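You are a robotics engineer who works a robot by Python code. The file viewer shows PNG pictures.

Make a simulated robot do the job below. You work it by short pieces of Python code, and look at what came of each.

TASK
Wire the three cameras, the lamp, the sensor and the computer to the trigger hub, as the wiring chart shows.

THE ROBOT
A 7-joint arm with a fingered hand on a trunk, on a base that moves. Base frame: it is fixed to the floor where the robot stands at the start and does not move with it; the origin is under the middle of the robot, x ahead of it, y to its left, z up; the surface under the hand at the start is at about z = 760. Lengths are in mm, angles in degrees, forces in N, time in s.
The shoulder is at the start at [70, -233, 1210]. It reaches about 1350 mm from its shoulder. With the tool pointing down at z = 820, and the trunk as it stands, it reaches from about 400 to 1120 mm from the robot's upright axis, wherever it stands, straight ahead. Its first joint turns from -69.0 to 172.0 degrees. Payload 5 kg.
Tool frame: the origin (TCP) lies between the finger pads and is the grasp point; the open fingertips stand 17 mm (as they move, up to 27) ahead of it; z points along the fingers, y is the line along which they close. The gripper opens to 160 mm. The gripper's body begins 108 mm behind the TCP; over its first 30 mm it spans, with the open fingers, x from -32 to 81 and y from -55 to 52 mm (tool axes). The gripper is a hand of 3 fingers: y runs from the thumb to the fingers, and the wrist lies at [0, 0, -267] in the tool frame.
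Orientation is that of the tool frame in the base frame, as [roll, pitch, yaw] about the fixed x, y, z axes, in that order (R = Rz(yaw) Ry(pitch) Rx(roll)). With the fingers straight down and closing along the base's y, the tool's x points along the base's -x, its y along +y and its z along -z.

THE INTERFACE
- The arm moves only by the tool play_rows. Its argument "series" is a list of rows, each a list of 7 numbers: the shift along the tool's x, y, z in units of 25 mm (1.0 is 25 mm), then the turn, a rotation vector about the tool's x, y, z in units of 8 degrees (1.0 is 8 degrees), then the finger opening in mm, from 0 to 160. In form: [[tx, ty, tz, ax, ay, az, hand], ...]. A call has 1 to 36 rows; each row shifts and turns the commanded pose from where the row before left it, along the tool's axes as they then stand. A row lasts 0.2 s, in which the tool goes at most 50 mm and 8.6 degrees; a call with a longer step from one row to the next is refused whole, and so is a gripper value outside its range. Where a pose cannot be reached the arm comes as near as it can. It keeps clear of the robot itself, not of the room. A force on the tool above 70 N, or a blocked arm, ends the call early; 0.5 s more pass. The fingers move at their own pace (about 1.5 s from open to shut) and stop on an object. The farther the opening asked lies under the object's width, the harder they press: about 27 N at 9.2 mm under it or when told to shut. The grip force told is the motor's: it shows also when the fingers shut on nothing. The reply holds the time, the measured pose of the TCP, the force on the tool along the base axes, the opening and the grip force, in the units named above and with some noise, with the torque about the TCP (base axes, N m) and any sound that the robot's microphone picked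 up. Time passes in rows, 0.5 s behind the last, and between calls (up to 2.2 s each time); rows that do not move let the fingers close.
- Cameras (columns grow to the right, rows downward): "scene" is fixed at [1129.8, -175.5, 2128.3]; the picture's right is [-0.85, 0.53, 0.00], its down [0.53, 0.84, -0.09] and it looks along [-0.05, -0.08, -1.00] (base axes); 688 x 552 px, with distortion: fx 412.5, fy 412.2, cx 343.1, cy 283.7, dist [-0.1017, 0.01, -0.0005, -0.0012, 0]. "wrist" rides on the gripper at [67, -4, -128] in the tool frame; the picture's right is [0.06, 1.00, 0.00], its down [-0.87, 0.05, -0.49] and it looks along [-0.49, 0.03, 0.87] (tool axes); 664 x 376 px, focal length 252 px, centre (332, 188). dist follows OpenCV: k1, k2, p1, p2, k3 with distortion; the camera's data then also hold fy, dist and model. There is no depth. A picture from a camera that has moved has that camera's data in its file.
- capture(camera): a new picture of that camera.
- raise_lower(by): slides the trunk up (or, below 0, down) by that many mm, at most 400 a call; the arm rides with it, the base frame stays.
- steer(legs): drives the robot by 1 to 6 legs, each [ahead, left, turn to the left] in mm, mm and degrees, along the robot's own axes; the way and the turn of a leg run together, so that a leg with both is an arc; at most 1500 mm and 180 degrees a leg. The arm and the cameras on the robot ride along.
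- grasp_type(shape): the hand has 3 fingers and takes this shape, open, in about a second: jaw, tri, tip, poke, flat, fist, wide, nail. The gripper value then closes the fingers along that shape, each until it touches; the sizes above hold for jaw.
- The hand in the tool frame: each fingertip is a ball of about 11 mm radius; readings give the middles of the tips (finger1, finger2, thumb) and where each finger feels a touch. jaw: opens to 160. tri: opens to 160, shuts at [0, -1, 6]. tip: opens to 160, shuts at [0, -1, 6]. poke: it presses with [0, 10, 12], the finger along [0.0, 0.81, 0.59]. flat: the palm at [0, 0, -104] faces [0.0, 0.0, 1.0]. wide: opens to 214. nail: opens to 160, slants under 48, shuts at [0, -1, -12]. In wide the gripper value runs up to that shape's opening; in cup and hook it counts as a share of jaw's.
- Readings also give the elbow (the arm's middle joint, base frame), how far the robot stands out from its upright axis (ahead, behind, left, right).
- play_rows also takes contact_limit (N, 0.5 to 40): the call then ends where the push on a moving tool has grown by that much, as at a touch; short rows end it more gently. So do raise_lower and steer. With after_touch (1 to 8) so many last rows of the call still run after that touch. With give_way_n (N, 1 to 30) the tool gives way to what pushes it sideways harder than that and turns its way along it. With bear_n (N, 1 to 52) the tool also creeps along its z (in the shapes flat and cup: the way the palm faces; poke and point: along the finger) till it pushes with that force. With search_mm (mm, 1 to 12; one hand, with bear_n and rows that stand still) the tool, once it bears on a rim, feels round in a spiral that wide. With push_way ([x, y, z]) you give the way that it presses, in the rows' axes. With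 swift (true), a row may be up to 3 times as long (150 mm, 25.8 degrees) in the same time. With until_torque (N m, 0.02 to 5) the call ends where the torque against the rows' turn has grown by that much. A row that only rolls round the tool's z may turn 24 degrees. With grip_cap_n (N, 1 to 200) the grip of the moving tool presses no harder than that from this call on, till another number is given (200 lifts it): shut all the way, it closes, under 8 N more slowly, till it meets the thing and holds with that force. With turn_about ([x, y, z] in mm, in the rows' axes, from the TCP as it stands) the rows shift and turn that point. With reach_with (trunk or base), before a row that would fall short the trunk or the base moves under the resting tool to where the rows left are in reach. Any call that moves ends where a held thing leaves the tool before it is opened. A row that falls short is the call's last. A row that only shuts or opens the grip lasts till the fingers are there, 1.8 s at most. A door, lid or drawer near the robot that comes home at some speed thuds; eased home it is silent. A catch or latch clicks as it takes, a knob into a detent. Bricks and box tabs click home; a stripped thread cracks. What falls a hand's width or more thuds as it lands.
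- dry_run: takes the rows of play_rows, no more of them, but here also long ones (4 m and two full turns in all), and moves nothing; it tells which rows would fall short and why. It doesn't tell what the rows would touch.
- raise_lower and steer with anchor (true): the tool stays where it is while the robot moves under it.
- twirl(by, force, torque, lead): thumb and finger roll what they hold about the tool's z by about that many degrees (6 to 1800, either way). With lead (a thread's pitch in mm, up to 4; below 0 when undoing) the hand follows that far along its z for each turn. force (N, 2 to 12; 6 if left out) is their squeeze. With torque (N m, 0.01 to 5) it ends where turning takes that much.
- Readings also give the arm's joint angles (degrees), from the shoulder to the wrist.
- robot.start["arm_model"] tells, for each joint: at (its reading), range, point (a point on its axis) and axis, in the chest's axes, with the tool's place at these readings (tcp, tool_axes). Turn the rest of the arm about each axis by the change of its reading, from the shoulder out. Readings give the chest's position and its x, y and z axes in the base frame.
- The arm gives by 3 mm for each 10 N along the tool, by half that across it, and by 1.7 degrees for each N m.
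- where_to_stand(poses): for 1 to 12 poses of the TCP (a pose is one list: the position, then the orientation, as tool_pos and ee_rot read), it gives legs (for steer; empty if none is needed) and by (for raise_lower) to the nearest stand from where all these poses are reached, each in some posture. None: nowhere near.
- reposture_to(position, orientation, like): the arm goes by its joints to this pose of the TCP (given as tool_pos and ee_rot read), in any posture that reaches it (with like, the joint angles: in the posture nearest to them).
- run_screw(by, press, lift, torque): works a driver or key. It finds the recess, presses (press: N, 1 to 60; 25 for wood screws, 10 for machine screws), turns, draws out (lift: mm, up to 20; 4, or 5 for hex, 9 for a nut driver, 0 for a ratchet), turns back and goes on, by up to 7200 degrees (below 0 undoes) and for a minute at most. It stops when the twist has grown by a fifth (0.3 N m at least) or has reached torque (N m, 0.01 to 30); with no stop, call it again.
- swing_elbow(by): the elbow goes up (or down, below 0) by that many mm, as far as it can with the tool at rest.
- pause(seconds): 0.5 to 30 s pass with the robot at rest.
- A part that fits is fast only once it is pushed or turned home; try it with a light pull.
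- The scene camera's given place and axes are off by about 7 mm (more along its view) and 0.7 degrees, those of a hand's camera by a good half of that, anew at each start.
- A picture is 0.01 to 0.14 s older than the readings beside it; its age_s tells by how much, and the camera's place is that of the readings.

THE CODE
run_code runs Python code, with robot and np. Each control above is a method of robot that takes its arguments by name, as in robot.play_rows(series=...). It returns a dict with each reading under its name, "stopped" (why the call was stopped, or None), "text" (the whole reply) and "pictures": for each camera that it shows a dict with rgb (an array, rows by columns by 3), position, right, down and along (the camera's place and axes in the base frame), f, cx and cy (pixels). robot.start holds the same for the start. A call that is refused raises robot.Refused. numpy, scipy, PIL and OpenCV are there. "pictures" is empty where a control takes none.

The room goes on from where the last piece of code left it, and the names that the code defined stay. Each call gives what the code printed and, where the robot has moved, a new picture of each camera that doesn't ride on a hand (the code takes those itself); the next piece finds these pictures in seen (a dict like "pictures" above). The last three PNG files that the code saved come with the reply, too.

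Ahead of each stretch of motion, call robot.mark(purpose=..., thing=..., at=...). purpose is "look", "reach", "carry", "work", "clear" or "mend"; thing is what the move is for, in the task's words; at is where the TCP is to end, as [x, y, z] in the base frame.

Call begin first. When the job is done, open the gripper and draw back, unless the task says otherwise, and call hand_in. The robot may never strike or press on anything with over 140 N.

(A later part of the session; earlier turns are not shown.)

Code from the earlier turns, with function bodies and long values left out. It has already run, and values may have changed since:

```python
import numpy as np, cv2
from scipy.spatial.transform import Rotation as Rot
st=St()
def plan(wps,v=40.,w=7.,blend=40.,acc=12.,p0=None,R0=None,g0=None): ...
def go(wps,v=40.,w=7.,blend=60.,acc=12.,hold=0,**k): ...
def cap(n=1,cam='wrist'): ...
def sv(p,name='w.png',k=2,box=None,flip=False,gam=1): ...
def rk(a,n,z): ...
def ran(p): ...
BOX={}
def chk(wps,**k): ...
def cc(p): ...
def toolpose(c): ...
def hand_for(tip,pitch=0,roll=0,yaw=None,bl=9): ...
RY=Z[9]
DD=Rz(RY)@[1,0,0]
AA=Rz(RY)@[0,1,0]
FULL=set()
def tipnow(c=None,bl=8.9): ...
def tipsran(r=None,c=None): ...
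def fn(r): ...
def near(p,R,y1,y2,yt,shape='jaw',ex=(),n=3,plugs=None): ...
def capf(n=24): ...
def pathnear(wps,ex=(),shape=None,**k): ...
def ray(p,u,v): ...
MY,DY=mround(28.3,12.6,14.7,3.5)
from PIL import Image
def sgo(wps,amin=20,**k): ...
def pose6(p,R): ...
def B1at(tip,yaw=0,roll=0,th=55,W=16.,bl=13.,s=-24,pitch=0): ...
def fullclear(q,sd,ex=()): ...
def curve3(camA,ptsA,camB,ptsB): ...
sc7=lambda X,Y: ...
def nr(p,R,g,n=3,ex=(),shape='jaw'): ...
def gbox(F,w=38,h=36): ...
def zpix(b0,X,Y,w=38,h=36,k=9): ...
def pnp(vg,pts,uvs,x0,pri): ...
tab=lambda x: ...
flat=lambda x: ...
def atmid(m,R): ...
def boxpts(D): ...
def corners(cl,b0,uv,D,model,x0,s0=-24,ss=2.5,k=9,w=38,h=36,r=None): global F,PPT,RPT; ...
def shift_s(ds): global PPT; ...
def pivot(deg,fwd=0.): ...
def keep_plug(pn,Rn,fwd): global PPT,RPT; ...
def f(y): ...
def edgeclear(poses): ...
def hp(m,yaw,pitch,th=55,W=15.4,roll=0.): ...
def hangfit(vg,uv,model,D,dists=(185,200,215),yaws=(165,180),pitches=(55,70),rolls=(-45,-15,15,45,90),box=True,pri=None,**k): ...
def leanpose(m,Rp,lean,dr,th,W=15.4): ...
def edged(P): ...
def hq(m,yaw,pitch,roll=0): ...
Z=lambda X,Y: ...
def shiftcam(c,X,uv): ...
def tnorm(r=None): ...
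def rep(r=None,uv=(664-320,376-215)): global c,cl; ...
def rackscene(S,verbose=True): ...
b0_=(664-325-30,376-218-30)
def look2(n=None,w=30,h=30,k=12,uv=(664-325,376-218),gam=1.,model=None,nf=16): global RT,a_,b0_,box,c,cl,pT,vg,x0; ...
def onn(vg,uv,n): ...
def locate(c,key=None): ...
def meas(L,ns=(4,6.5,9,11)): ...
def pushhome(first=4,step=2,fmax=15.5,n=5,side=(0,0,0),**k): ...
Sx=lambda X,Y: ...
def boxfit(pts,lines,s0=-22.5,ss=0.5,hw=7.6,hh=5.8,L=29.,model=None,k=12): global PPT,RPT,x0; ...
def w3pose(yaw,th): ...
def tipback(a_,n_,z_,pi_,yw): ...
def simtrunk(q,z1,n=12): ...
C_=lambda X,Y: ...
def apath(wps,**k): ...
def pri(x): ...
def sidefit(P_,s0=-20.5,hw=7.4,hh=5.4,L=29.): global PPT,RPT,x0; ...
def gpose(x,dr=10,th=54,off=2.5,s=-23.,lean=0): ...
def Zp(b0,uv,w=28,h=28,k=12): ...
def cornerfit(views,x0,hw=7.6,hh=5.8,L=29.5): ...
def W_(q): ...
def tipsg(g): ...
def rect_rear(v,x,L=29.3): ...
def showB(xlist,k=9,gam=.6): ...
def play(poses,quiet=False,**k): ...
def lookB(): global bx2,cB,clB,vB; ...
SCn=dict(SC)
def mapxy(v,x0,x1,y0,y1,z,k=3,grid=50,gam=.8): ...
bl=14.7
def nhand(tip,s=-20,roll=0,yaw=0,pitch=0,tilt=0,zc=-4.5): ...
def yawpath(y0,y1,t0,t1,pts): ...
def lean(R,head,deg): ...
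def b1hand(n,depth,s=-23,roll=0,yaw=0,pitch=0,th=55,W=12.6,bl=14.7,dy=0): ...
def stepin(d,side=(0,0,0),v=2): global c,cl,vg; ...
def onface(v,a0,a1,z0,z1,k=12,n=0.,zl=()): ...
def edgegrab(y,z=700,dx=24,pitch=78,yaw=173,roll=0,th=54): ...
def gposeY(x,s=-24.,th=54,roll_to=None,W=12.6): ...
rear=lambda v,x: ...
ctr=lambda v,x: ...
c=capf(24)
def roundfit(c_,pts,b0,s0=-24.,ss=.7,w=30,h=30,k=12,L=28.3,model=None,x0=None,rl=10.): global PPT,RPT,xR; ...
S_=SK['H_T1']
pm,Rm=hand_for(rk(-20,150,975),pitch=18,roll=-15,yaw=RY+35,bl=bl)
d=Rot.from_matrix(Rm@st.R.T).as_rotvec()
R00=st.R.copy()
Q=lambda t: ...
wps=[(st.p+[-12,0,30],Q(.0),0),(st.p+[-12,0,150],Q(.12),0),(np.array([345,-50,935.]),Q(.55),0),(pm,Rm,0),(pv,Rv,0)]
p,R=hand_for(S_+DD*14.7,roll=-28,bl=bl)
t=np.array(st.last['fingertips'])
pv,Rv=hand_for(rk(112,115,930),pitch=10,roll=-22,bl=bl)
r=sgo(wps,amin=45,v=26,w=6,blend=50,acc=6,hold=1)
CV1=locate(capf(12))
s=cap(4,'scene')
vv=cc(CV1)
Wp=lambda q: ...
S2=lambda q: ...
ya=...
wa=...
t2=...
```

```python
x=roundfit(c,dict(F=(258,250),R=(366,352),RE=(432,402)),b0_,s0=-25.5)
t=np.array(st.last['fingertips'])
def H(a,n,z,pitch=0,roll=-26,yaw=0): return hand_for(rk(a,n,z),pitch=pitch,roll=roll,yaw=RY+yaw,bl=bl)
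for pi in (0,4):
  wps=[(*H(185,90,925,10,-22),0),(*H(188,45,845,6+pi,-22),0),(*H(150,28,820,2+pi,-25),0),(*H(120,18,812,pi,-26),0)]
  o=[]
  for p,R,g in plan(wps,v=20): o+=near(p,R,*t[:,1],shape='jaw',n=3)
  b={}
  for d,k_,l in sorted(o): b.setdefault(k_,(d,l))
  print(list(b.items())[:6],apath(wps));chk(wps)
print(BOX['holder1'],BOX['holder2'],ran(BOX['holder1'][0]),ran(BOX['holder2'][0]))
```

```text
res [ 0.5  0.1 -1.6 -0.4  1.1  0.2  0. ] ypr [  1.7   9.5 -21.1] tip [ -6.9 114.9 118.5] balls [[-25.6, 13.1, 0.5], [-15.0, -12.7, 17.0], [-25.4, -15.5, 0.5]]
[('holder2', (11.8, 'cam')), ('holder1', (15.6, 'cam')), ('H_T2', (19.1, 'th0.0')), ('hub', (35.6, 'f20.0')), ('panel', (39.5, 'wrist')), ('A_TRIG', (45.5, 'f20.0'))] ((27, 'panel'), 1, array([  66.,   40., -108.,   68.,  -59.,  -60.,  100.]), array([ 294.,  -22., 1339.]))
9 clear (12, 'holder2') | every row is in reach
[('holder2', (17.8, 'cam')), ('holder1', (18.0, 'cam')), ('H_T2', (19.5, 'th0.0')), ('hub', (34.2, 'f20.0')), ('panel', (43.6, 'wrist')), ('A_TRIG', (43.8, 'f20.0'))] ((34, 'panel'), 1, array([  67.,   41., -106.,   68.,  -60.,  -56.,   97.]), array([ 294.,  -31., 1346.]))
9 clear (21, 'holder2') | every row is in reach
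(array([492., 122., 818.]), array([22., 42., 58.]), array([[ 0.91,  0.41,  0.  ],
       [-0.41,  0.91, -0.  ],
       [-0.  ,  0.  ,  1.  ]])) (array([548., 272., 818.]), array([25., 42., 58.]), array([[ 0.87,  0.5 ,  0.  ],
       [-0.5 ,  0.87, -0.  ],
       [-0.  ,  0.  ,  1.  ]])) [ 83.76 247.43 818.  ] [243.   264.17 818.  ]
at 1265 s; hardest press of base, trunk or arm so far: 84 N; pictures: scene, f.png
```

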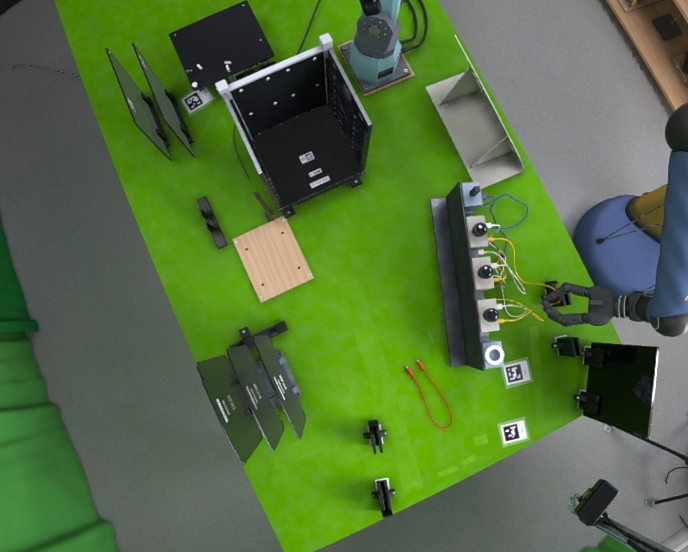

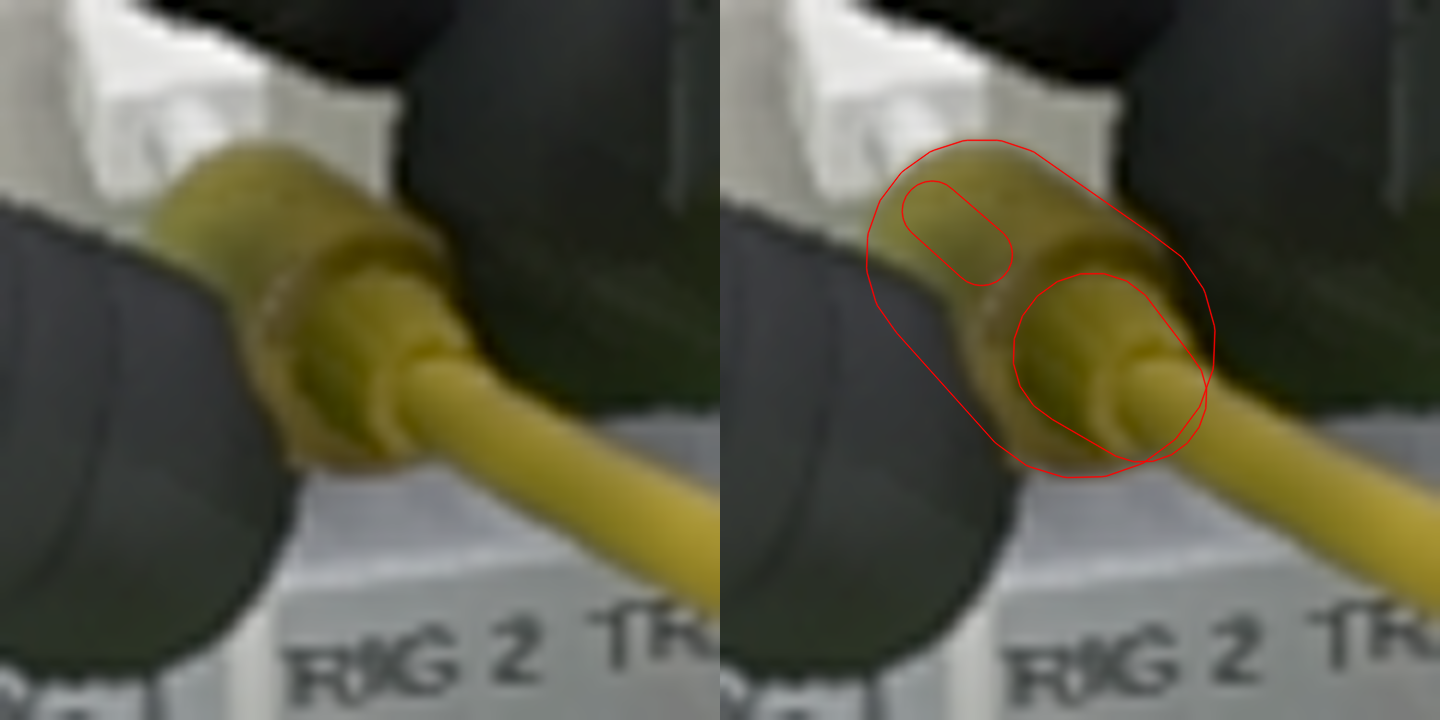

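```python
def pn(wps,v=20):
    t=np.array(st.last['fingertips']);o=[]
    for p,R,g in plan(wps,v=v): o+=near(p,R,*(t[:,1] if g<1 else tipsg(g)[:,1]),shape='jaw',n=4)
    b={}
    for d,k_,l in sorted(o): b.setdefault(k_,(d,l))
    return list(b.items())[:6]
wps=[(*H(180,72,925,16,-20),0),(*H(183,30,850,13,-20),0),(*H(152,19,822,7,-23),0),(*H(120,13,812,2,-25),0)]
o=pn(wps);print(o,apath(wps))
if o[0][1][0]>12:
    r=sgo(wps,amin=30,v=16,w=5,blend=25,acc=5,hold=2,grip_cap_n=13);print(r['fingertips'],r.get('touch'))
    look2('H_T1',gam=.65,model=MY)
```

```text
[('H_T2', (16.3, 'th0.0')), ('holder1', (20.4, 'cam')), ('A_TRIG', (27.3, 'f20.0')), ('hub', (29.9, 'f20.0')), ('plate', (36.1, 'f1nail')), ('holder2', (37.3, 'cam'))] ((64, 'holder2'), 1, array([  66.,   41., -106.,   68.,  -57.,  -59.,   97.]), array([ 291.,  -34., 1341.]))
18 clear (25, 'holder1') | every row is in reach
arm ((64, 'holder2'), 1, array([  66.,   41., -106.,   68.,  -57.,  -58.,   97.]), array([ 292.,  -34., 1342.]))
t 1269.2 pos [679.7, 67.6, 823.5] rot [176.9, 53.5, 134.7] F [0.5, 0.9, 0.9] M [-0.07, 0.05, -0.02] w 1.8 gf 12.9 stop None
[[15.7, 13.8, 7.1], [-14.9, 1.7, 3.0], [0.0, -11.0, 4.5]] [[11.4, 8.2, 5.1], None, [3.0, -3.1, 5.2]]
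sockets [] shift [0. 0. 0. 0. 0. 0.] res None
F [ 1.  -0.1  0.4] gf 12.9 ypr [  0.2   1.8 -25.3] tip [-0.7 13.   0.2] [[-5.8, 0.7, 4.4], None, [8.0, -1.1, -2.5]]
at 1269 s; hardest press of base, trunk or arm so far: 84 N; pictures: scene, f.png, w.png
```

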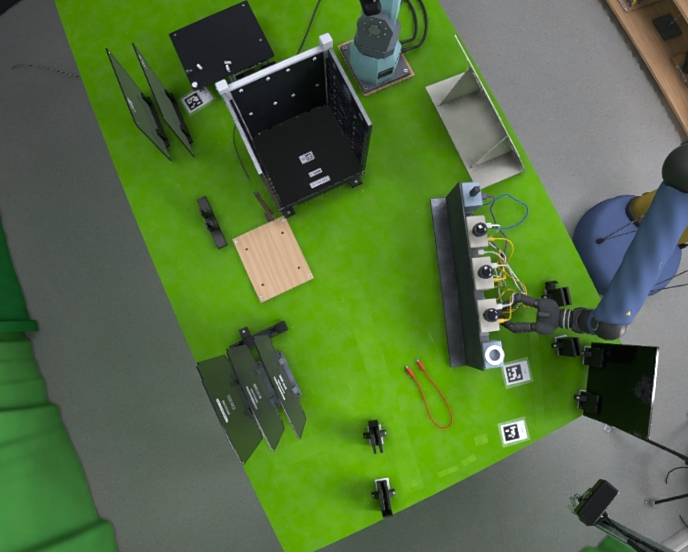

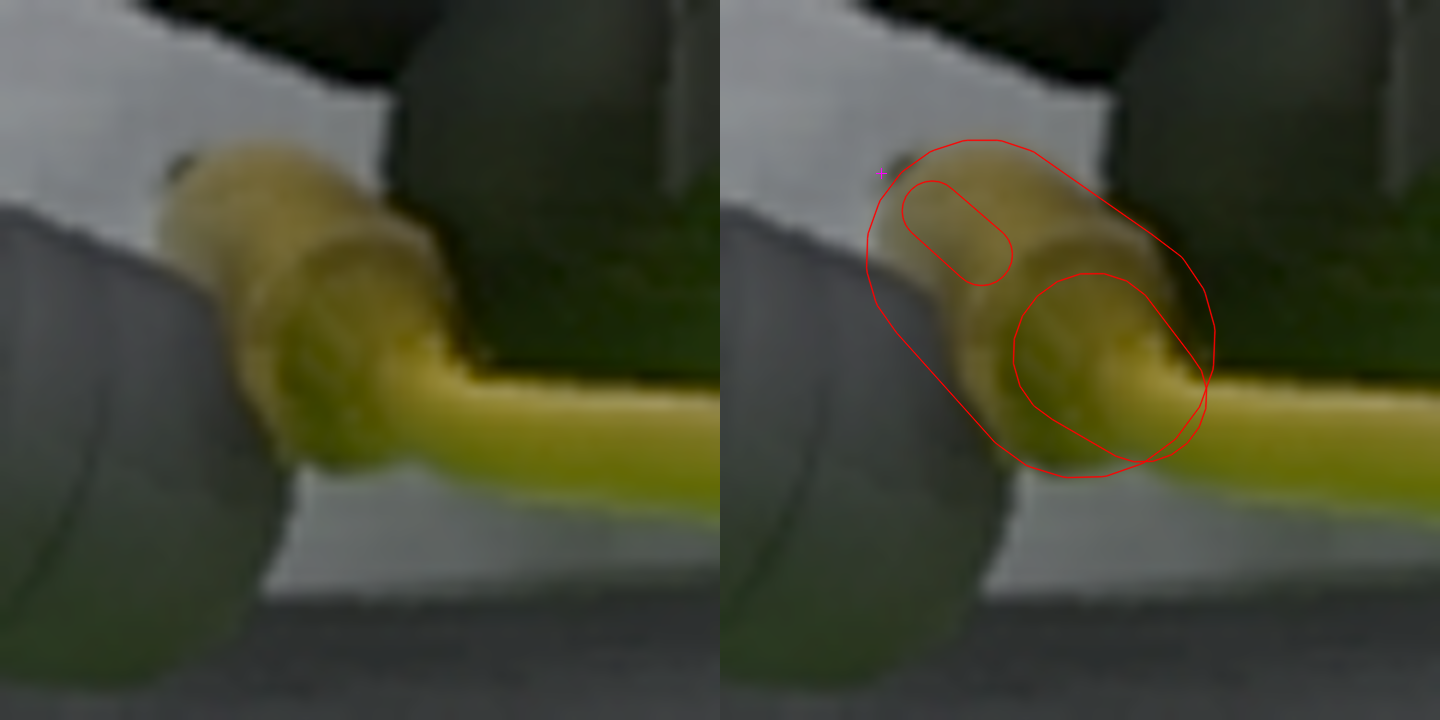

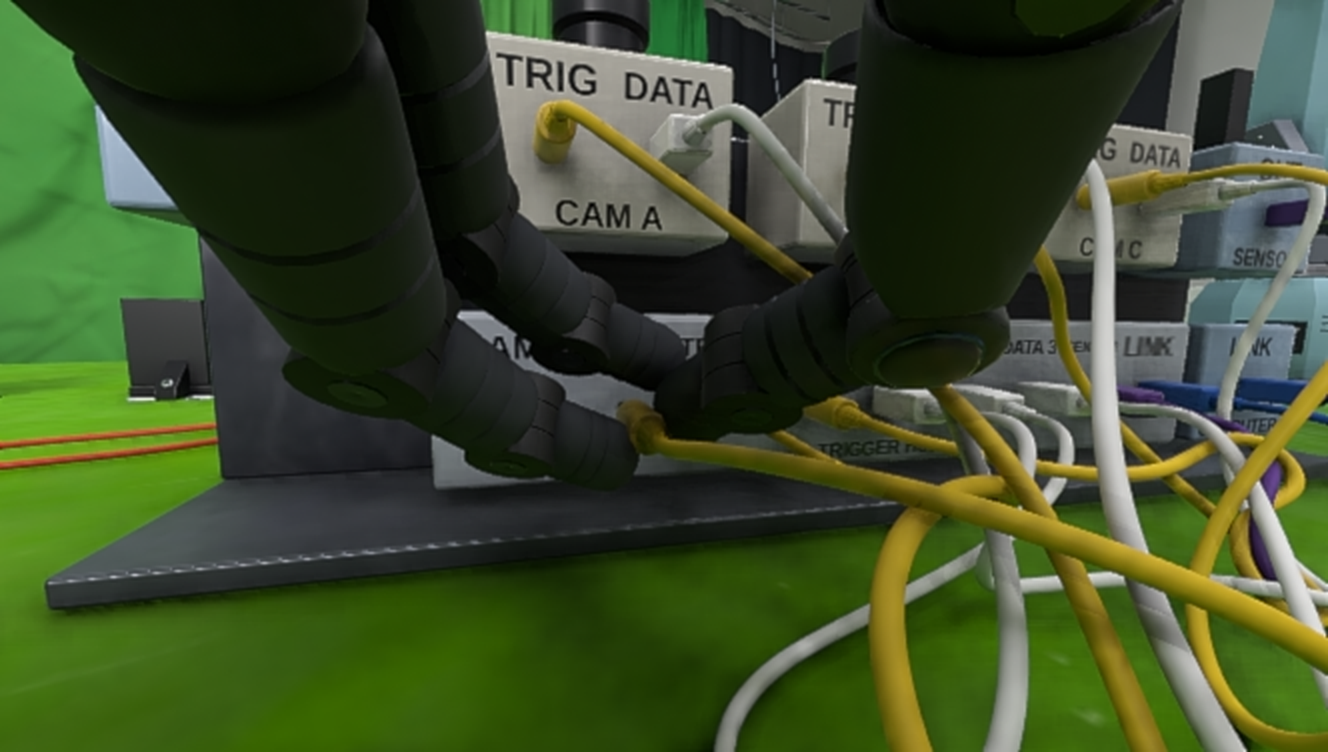

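```python
c=capf(60);vg=cc(c);im=c['rgbf'][b0_[1]+20:b0_[1]+56,b0_[0]+18:b0_[0]+54]
im=np.clip((im-0)/90,0,1)**.8*255
Image.fromarray(im.astype(np.uint8)).resize((864,864),Image.BICUBIC).rotate(180).save('z.png')
def shiftcam(c_,P,uv):
    v=cc(c_);o,d=ray(v,*uv);P=np.array(P);e=(P-o)-d*((P-o)@d);q=dict(c_);q['position']=np.array(c_['position'])+e;print('cam shift',(ran(P+e)-ran(P)).round(2));return q
cl=shiftcam(c,S_,zpix(b0_,194,186,w=30,h=30,k=12))
x=roundfit(cl,dict(F=(262,243),R=(357,352),RE=(412,402)),b0_,s0=-25.5)
```

```text
cam shift [ 2.02 -0.51  0.81]
res [ 0.3  0.  -1.1 -0.1  0.8  0.   0. ] ypr [ -1.4   1.2 -27. ] tip [ 0.5 12.   1.5] balls [[-25.6, 13.6, -0.1], [-15.1, -13.2, 16.4], [-25.4, -15.9, -0.1]]
at 1269 s; hardest press of base, trunk or arm so far: 84 N; pictures: z.png, f.png
```

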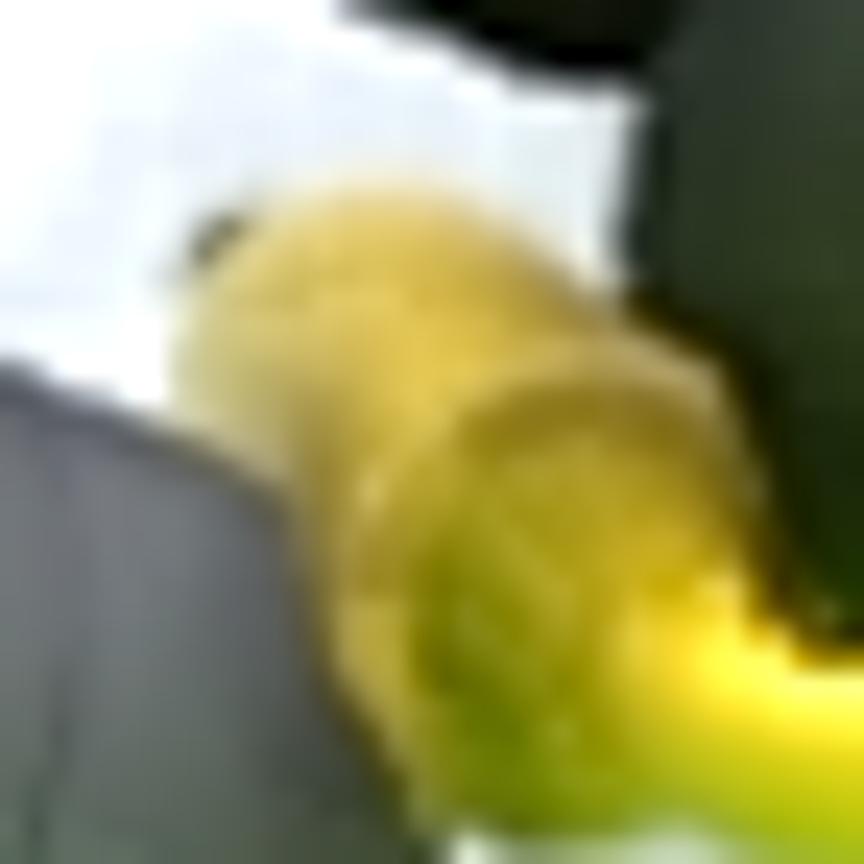

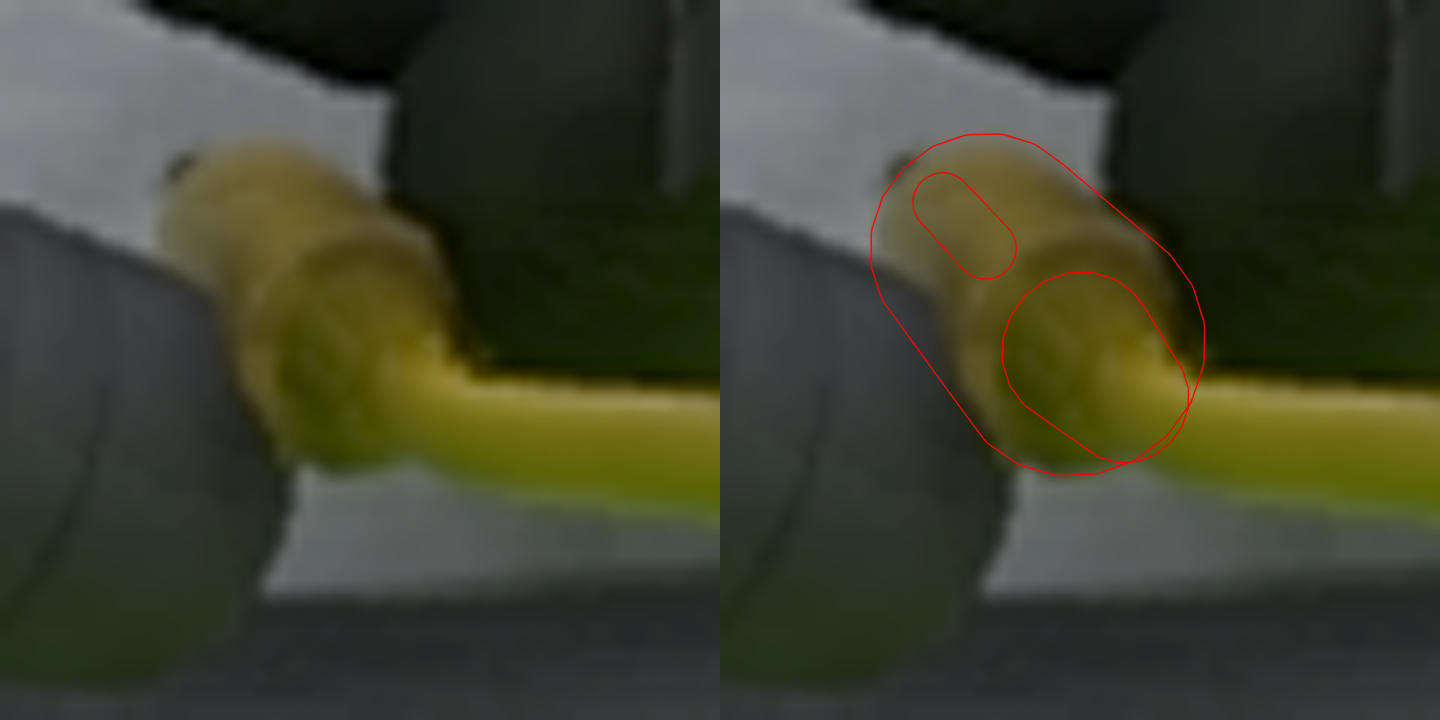

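```python
robot.mark(purpose='work',thing='yellow plug into HUB TRIG 1',at=hand_for(S_+DD*14.7,roll=-26,bl=bl)[0].tolist())
coff=np.array(cl['position'])-np.array(c['position'])
def feel(d,side=(0,0,0),v=3,**k):
    global c,cl
    r=go([(st.p+DD*d+np.array(side),None,None)],v=v,acc=v,hold=2,quiet=True,**k)
    c=capf(6);cl=dict(c);cl['position']=np.array(c['position'])+coff;T=tipsran(c=cl)-ran(S_)
    print('t',r['time_s'],'F',fn(r).round(1),'gf',r['finger_force'],'tip',(ran(tipnow(cl,bl))-ran(S_)).round(1),'mid',((T[0]+T[2])/2).round(1),'f2',T[1].round(1),'w',r['width'],r['stopped']);return r
r=feel(9,-AA*0.3+[0,0,-1.3]);F0=fn(r)
for i in range(3):
    r=feel(2.5)
    if fn(r)[1]-F0[1]>2.5:break
look2('H_T1',gam=.65,model=MY)
```

```text
t 1270.5 F [0.5 0.6 0.6] gf 12.9 tip [ 3.   3.3 -1. ] mid [ 2.9 43.5  0.4] f2 [-0.7 32.7 20.3] w 1.8 None
t 1271.2 F [0.6 0.4 0. ] gf 13.4 tip [1.6 0.7 0.8] mid [ 1.6 40.9  2.1] f2 [-2.  30.2 22. ] w 1.8 None
t 1272.1 F [ 0.2  0.6 -0.2] gf 13.3 tip [ 1.8 -1.2  0.2] mid [ 1.6 39.   1.6] f2 [-1.9 28.3 21.5] w 1.8 None
t 1272.7 F [ 0.2  0.5 -0.2] gf 13.0 tip [ 1.7 -4.1 -0.6] mid [ 1.6 36.   0.7] f2 [-2.  25.3 20.7] w 1.8 None
sockets [] shift [0. 0. 0. 0. 0. 0.] res None
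F [ 0.2  0.5 -0.2] gf 13.0 ypr [ -1.3   1.3 -26.8] tip [-0.3 -3.6 -1.4] [[-5.9, -0.6, 4.3], None, [8.1, -0.7, -2.4]]
at 1273 s; hardest press of base, trunk or arm so far: 84 N; pictures: scene, f.png, w.png
```

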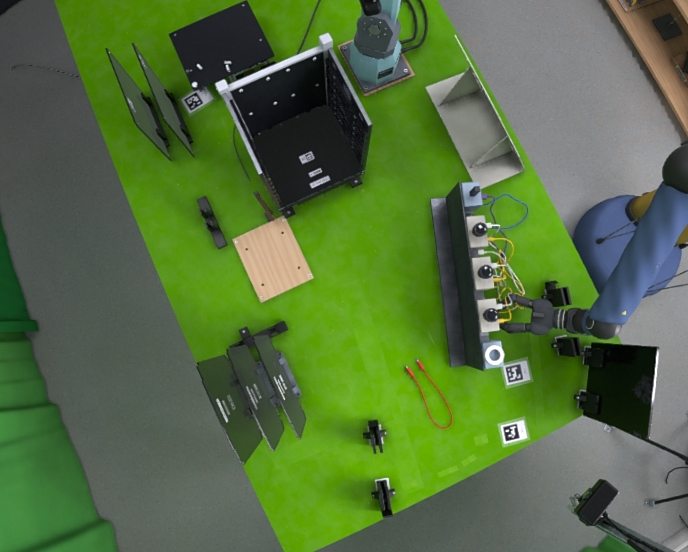

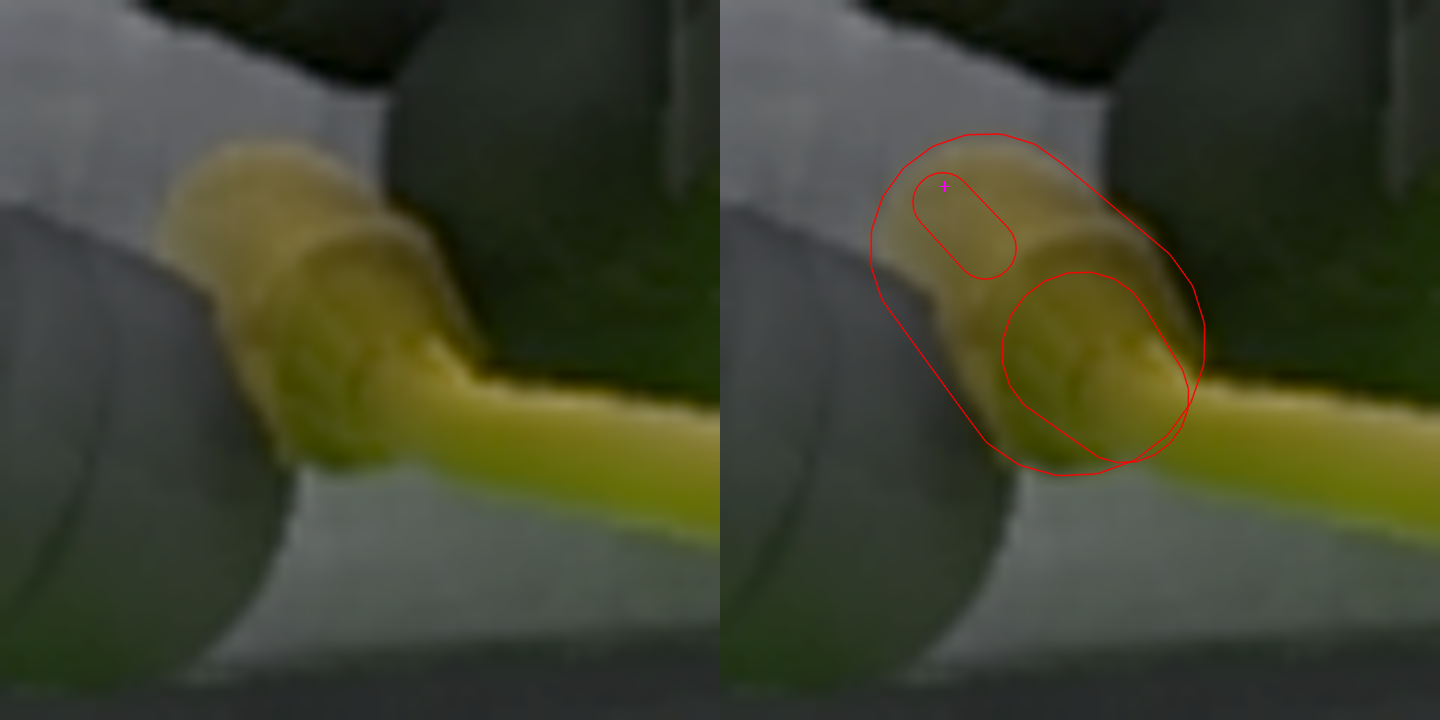

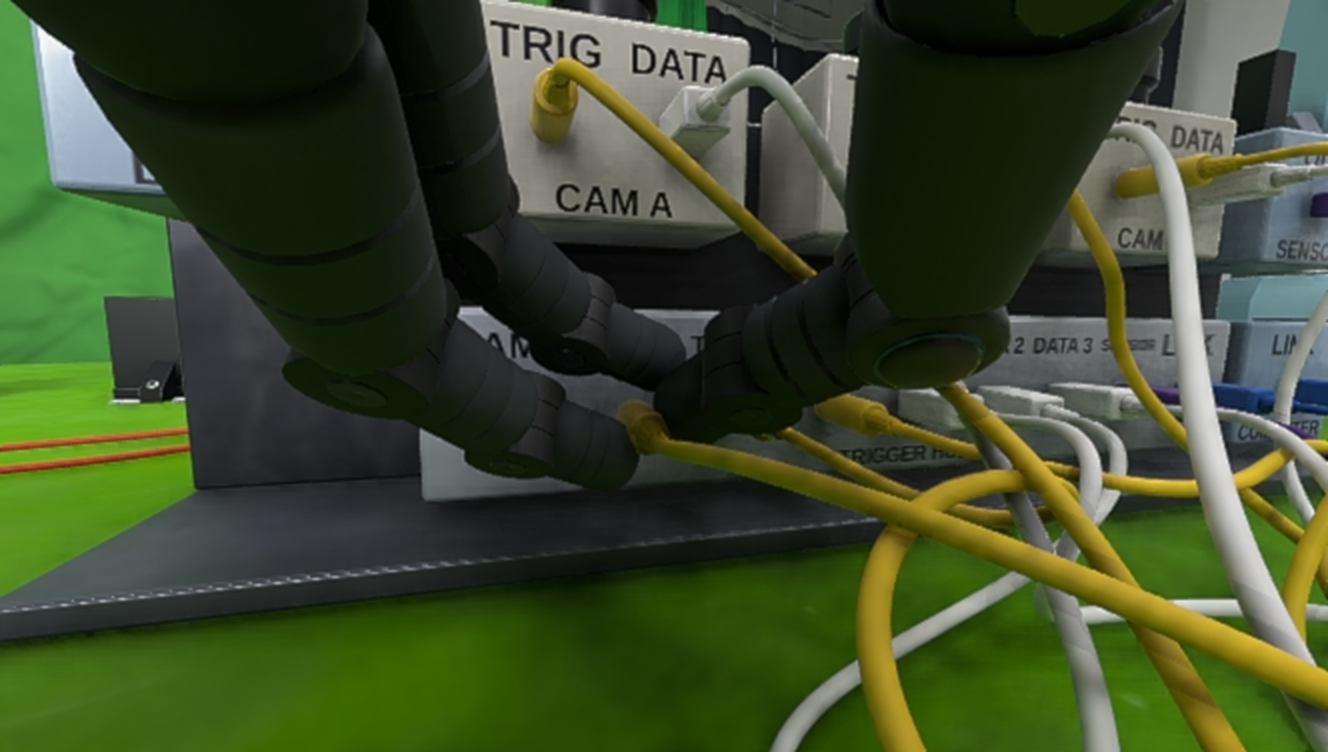

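```python
for i in range(10):
    r=feel(3 if fn(st.last)[1]<5 else 2.2,grip_cap_n=16)
    if r.get('heard') or r['stopped'] or fn(r)[1]>14.5:break
look2('H_T1',gam=.65,model=MY)
```

```text
t 1273.6 F [ 0.3  0.6 -0. ] gf 15.4 tip [ 1.1 -7.5  0.7] mid [ 2.1 32.1  2.5] f2 [-2.5 22.  21.9] w 0.8 None
t 1274.2 F [-0.1  2.5 -0.8] gf 15.5 tip [ 0.6 -9.2  0.9] mid [ 1.6 30.4  2.8] f2 [-3.  20.3 22.2] w 0.8 None
t 1274.9 F [-0.5  6.7 -0.5] gf 15.9 tip [  1.9 -11.    0. ] mid [ 2.9 28.6  2. ] f2 [-1.8 18.4 21.3] w 0.9 None
t 1275.6 F [-0.6  9.7 -0.3] gf 16.4 tip [  2.9 -12.4  -0.5] mid [ 3.9 27.3  1.6] f2 [-0.7 17.  20.9] w 1.1 None
t 1276.3 F [-1.6  9.7 -0.6] gf 16.5 tip [  2.  -15.2  -0.9] mid [ 3.1 24.5  1.2] f2 [-1.6 14.2 20.4] w 1.1 None
t 1277.1 F [-2.1 13.3 -1. ] gf 16.0 tip [  2.5 -15.7   0.6] mid [ 3.4 24.   2.8] f2 [-1.2 13.7 22. ] w 1.3 None
t 1277.8 F [-2.2 15.2 -0.5] gf 15.5 tip [  0.4 -17.    0.8] mid [ 0.8 23.5  3.1] f2 [-3.3 12.3 22.3] w 1.4 None
sockets [] shift [0. 0. 0. 0. 0. 0.] res None
F [-2.2 15.2 -0.5] gf 15.5 ypr [ -1.2   1.6 -26.9] tip [ -1.6 -16.5   0. ] [[-6.2, -1.0, 4.5], None, [6.9, 0.2, -2.8]]
at 1278 s; hardest press of base, trunk or arm so far: 84 N; pictures: scene, f.png, w.png
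```

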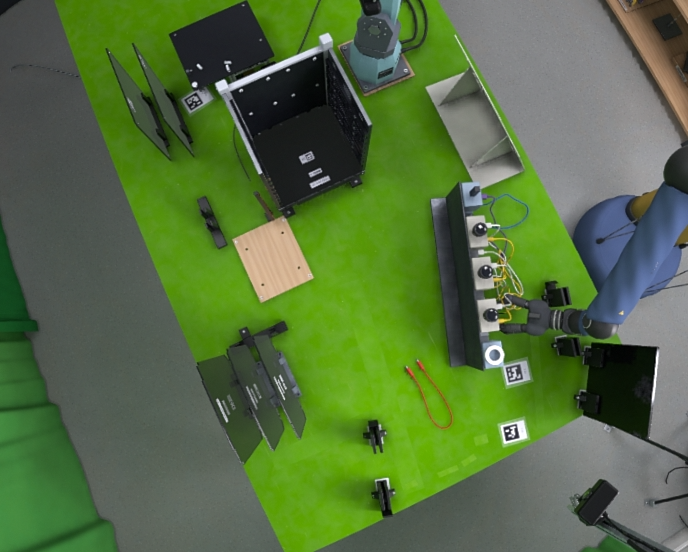

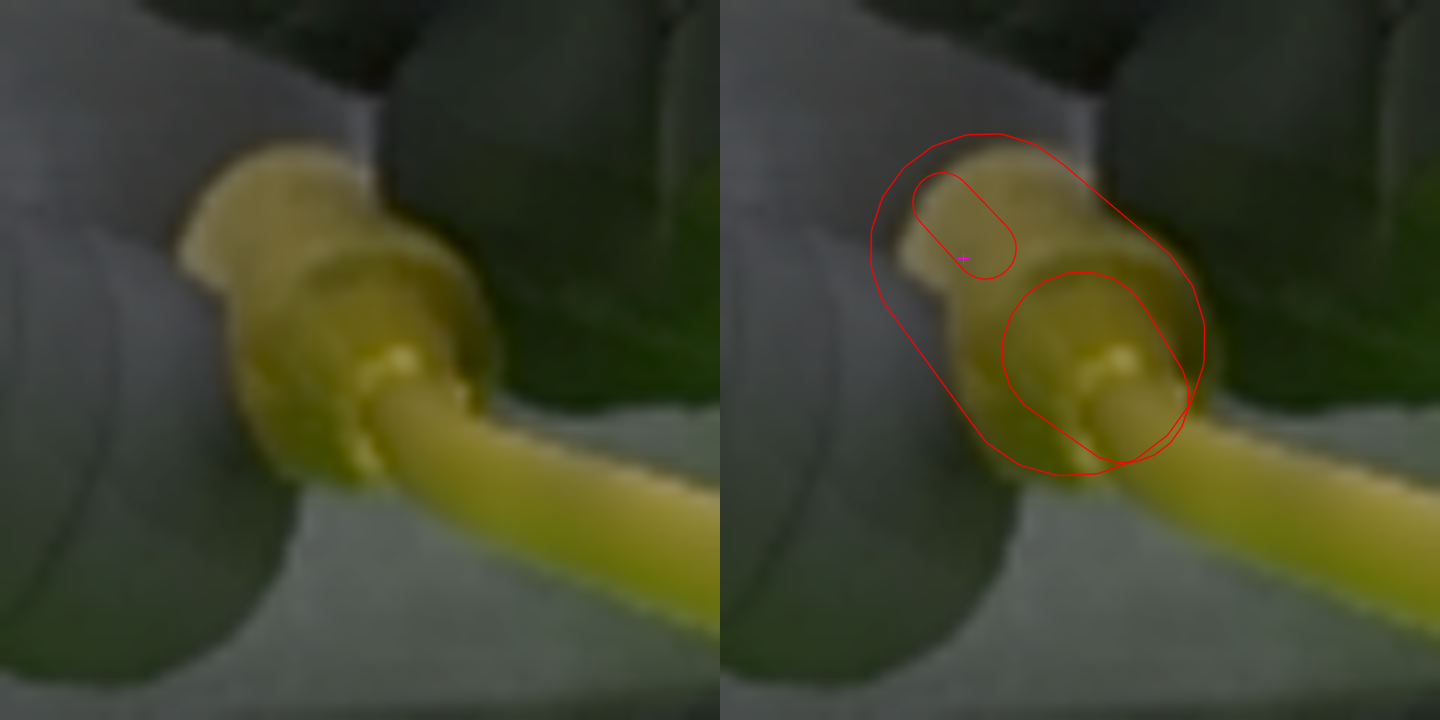

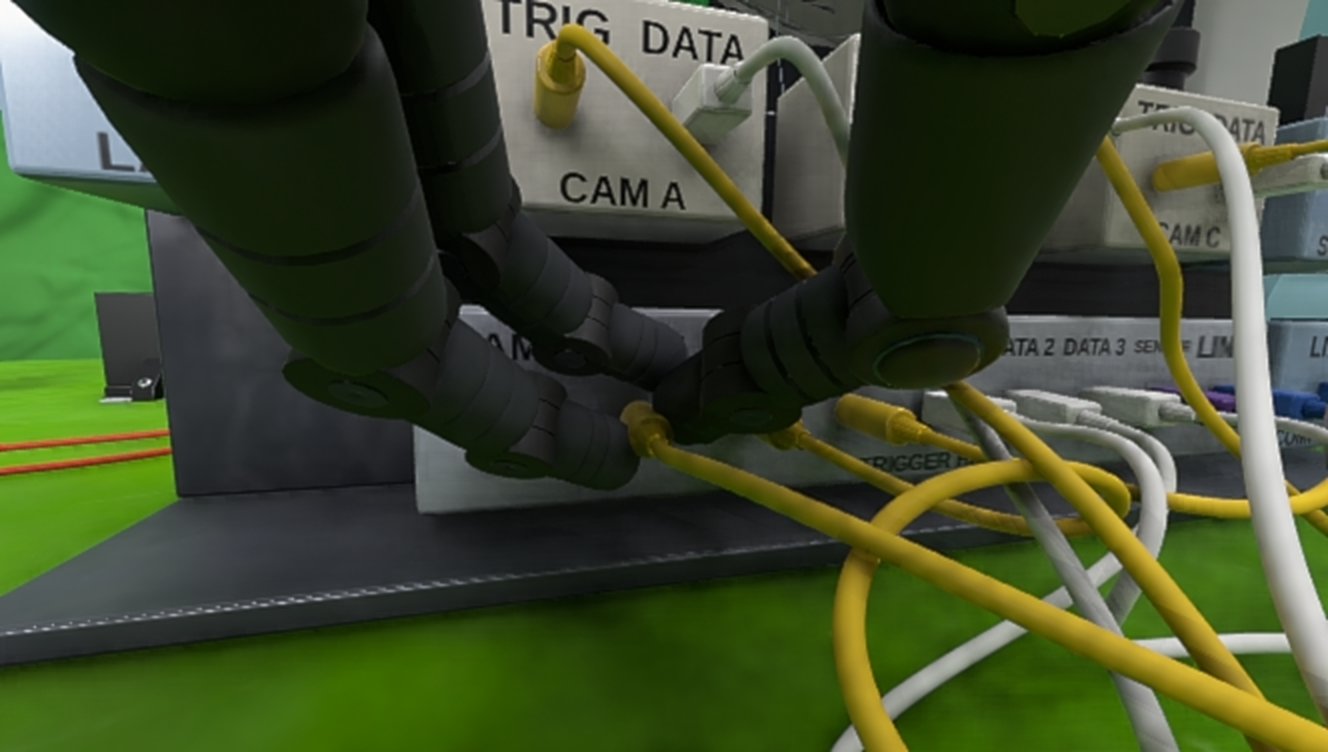

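```python
cl=dict(c);cl['position']=np.array(c['position'])+coff
x=roundfit(cl,dict(F=(288,248),R=(370,358),RE=(412,415)),b0_,s0=-23)
r=feel(0.3,-AA*3.0+[0,0,-1.2])
if not r.get('heard'): r=feel(0.8,-AA*1.0+[0,0,-0.5])
```

```text
res [ 0.1  0.2 -0.4 -0.6  0.3  0.4  0. ] ypr [ -3.5   1.5 -28.4] tip [ -1.2 -14.1   1.2] balls [[-24.8, 13.2, 0.6], [-12.1, -13.0, 16.1], [-21.2, -14.7, 0.6]]
t 1278.7 F [ 0.2 13.2 -0.3] gf 16.0 tip [ -0.8 -15.5   0. ] mid [ 1.2 22.1  1.9] f2 [-2.9 10.9 21.1] w 1.4 None
t 1279.4 F [ 0.9 11.9  0.2] gf 16.3 tip [ -1.8 -15.2  -1.4] mid [ 0.1 22.4  0.5] f2 [-4.  11.2 19.7] w 1.4 None
at 1279 s; hardest press of base, trunk or arm so far: 84 N; pictures: scene, f.png
```

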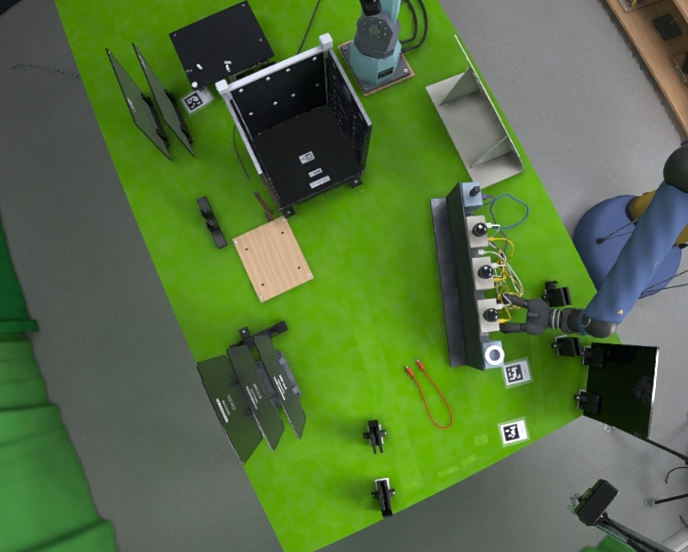

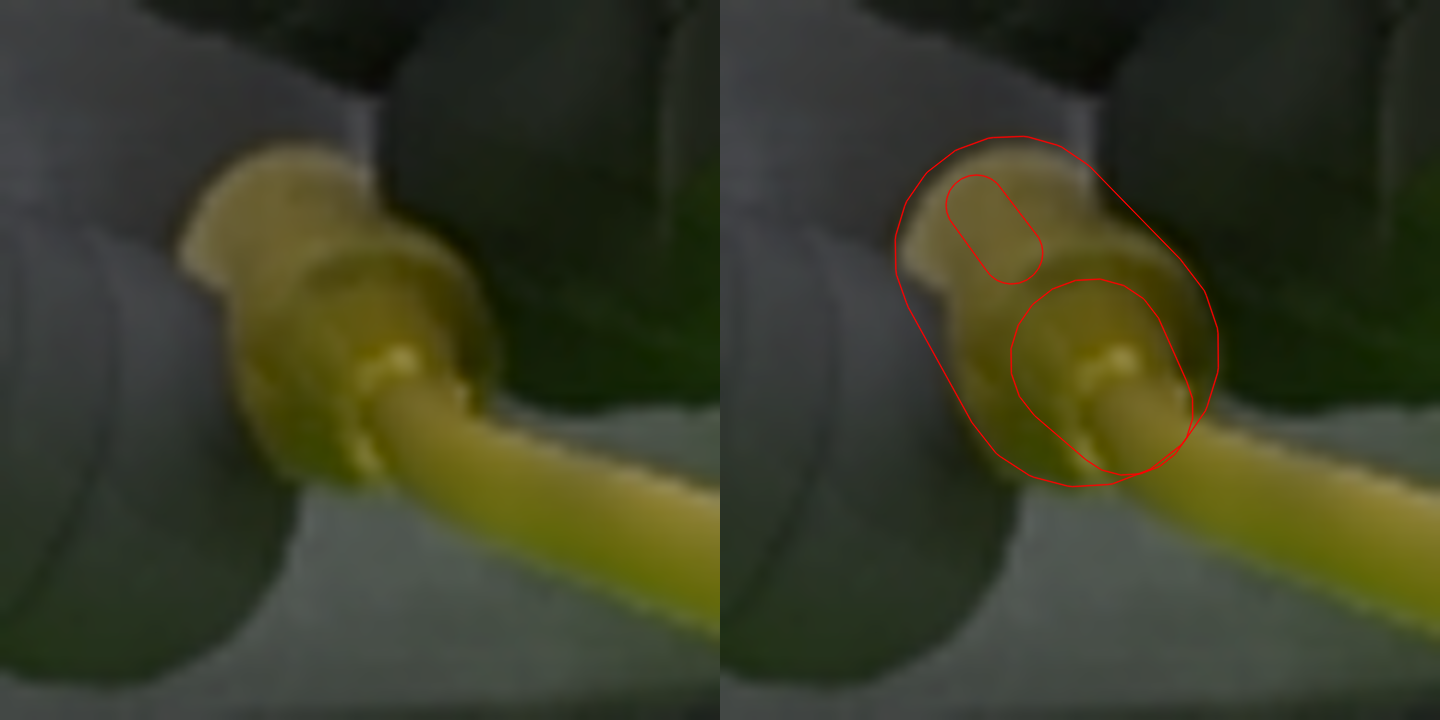

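```python
look2('H_T1',gam=.6,model=MY,nf=30);print(st.last['fingertips'],st.last['touch'])
vg=cc(c);im=c['rgbf'][b0_[1]+8:b0_[1]+56,b0_[0]+8:b0_[0]+56]
Image.fromarray((np.clip(im/70,0,1)**.8*255).astype(np.uint8)).resize((864,864),Image.BICUBIC).rotate(180).save('w.png')
```

```text
sockets [] shift [0. 0. 0. 0. 0. 0.] res None
F [ 0.9 11.9  0.2] gf 16.3 ypr [ -3.5   1.4 -28.4] tip [ -3.8 -14.7  -2.2] [[-7.2, -1.5, 3.6], None, [6.4, -0.9, -3.4]]
[[15.9, 13.2, 5.5], [-14.9, 1.7, 3.0], [-0.7, -9.4, 4.5]] [[10.8, 6.9, 6.0], None, [2.8, -3.1, 5.9]]
at 1279 s; hardest press of base, trunk or arm so far: 84 N; pictures: f.png, w.png
```

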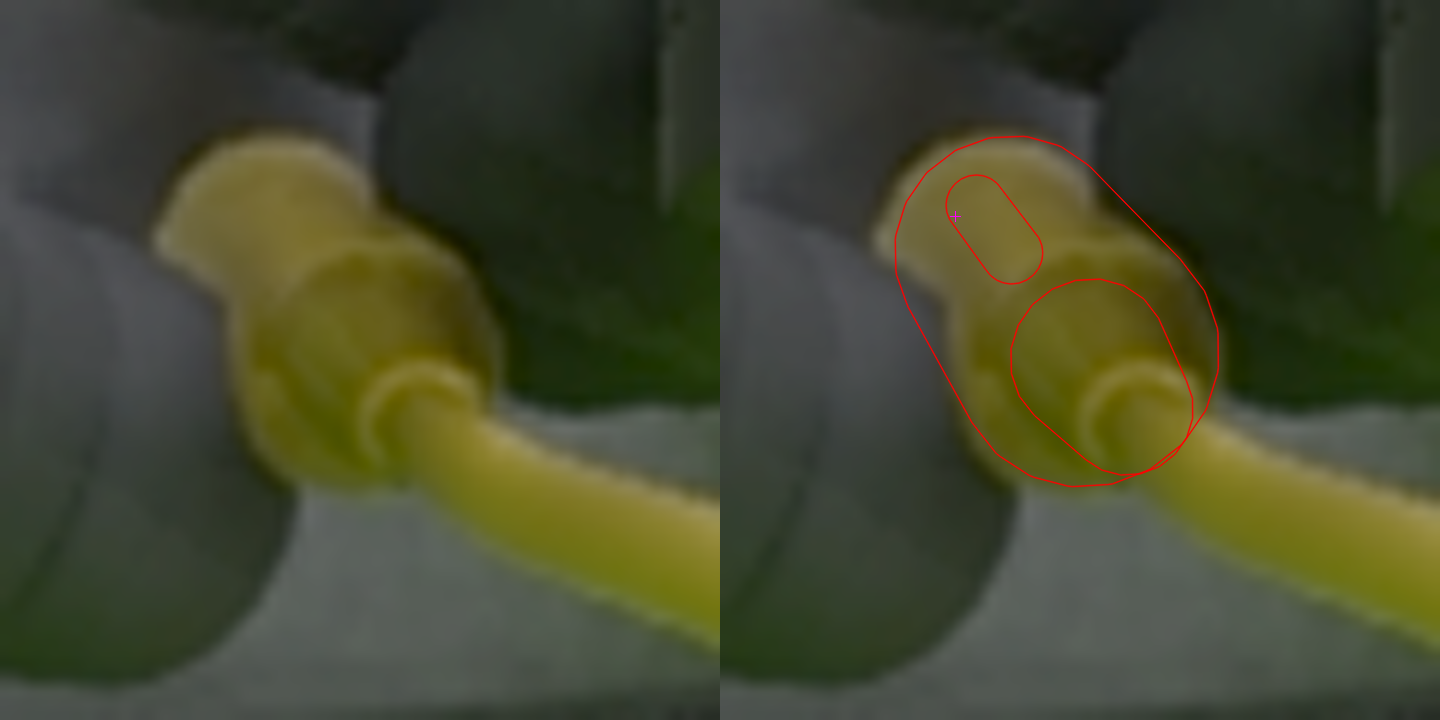

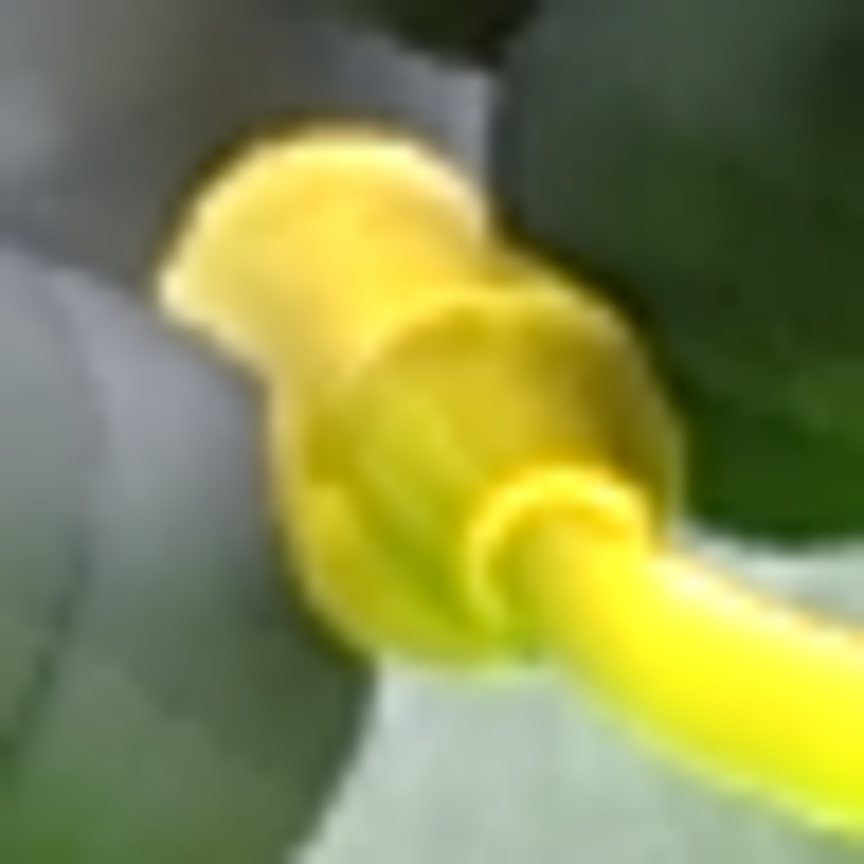

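```python
p,R=pivot(9,0)
print(near(p,R,13,2,-9.4,shape='jaw',n=4))
r=go([(p-AA*0.8,R,0)],v=3,w=3,acc=3,hold=1,quiet=True,grip_cap_n=26);print(fn(r),r['finger_force'],r['fingertips'])
for i in range(4):
    f=fn(st.last);r=feel(2.0,AA*(f[0]-0.4)*0.8+np.array([0,0,(f[2]-0.2)*0.8]))
    if r.get('heard') or r['stopped'] or fn(r)[1]>16.5:break
```

```text
[(-3.5, 'hub', 'f2nail'), (2.1, 'H_T2', 'th0.75'), (20.5, 'holder1', 'wrist'), (22.8, 'plate', 'f10.0')]
[ 1.71  8.67 -0.5 ] 26.1 [[15.9, 13.2, 5.5], [-14.5, 0.4, 3.3], [0.4, -8.2, 3.1]]
HEARD 1281.1 snap
t 1281.1 F [ 0.9  9.7 -0.9] gf 25.8 tip [  0.8 -18.8   4.1] mid [ 0.8 19.5  0.7] f2 [-4.8 10.2 20.7] w 1.3 None
at 1281 s; hardest press of base, trunk or arm so far: 84 N; pictures: scene
```

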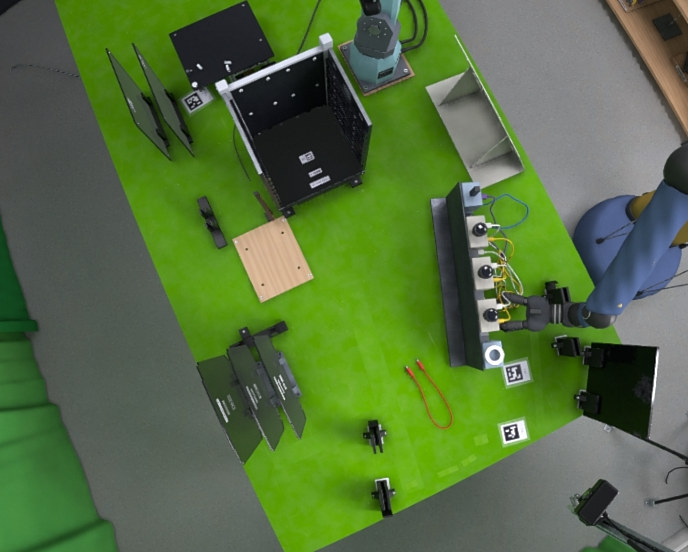

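```python
FULL.add('H_T1')
r=feel(1.6);print(r['touch'])
r=feel(-(fn(r)[1]+3.2)/1.95,v=4)
sync0=(st.p.copy(),st.R.copy());pT,RT=toolpose(cl);print(ran(pT)-ran(st.p))
p0=st.p+DD*1.6+st.R@[0,2.4,0]
Rb=Rot.from_rotvec(-AA*0).as_matrix()@H(150,20,822,5,-24)[1]
wps=[(p0-DD*4,st.R,13),(p0-DD*14+[0,0,4],Rot.from_rotvec(Rot.from_matrix(Rb@st.R.T).as_rotvec()*.5).as_matrix()@st.R,15),(H(125,12,835,7,-23)[0],Rb,16),(*H(165,24,852,12,-20),16),(*H(182,36,872,14,-20),16),(*H(178,75,935,18,-15),20)]
print(pn(wps,v=10),apath(wps))
```

```text
t 1281.8 F [ 0.4  9.9 -0.7] gf 26.2 tip [ -0.1 -20.    3.1] mid [-1.1 19.1 -0. ] f2 [-6.   8.8 20.2] w 1.3 None
[[11.0, 8.0, 4.8], None, [1.9, -3.5, 4.0]]
t 1282.7 F [ 2.  -2.6 -0.1] gf 26.3 tip [ -0.2 -18.7   2.9] mid [ 0.8 18.3  0.2] f2 [-6.1 10.1 20. ] w 1.1 None
[ 3.48 -1.95 -0.11]
[('H_T1', (-0.7, 'f10.0')), ('H_T2', (1.0, 'th0.0')), ('hub', (3.5, 'f2nail')), ('A_TRIG', (19.7, 'f21.25')), ('tops', (24.4, 'f20.0')), ('plate', (25.4, 'f1nail'))] ((32, 'holder1'), 18, array([ 76.,  50., -99.,  86., -66., -42., 103.]), array([ 290., -106., 1434.]))
at 1283 s; hardest press of base, trunk or arm so far: 84 N; pictures: scene
```

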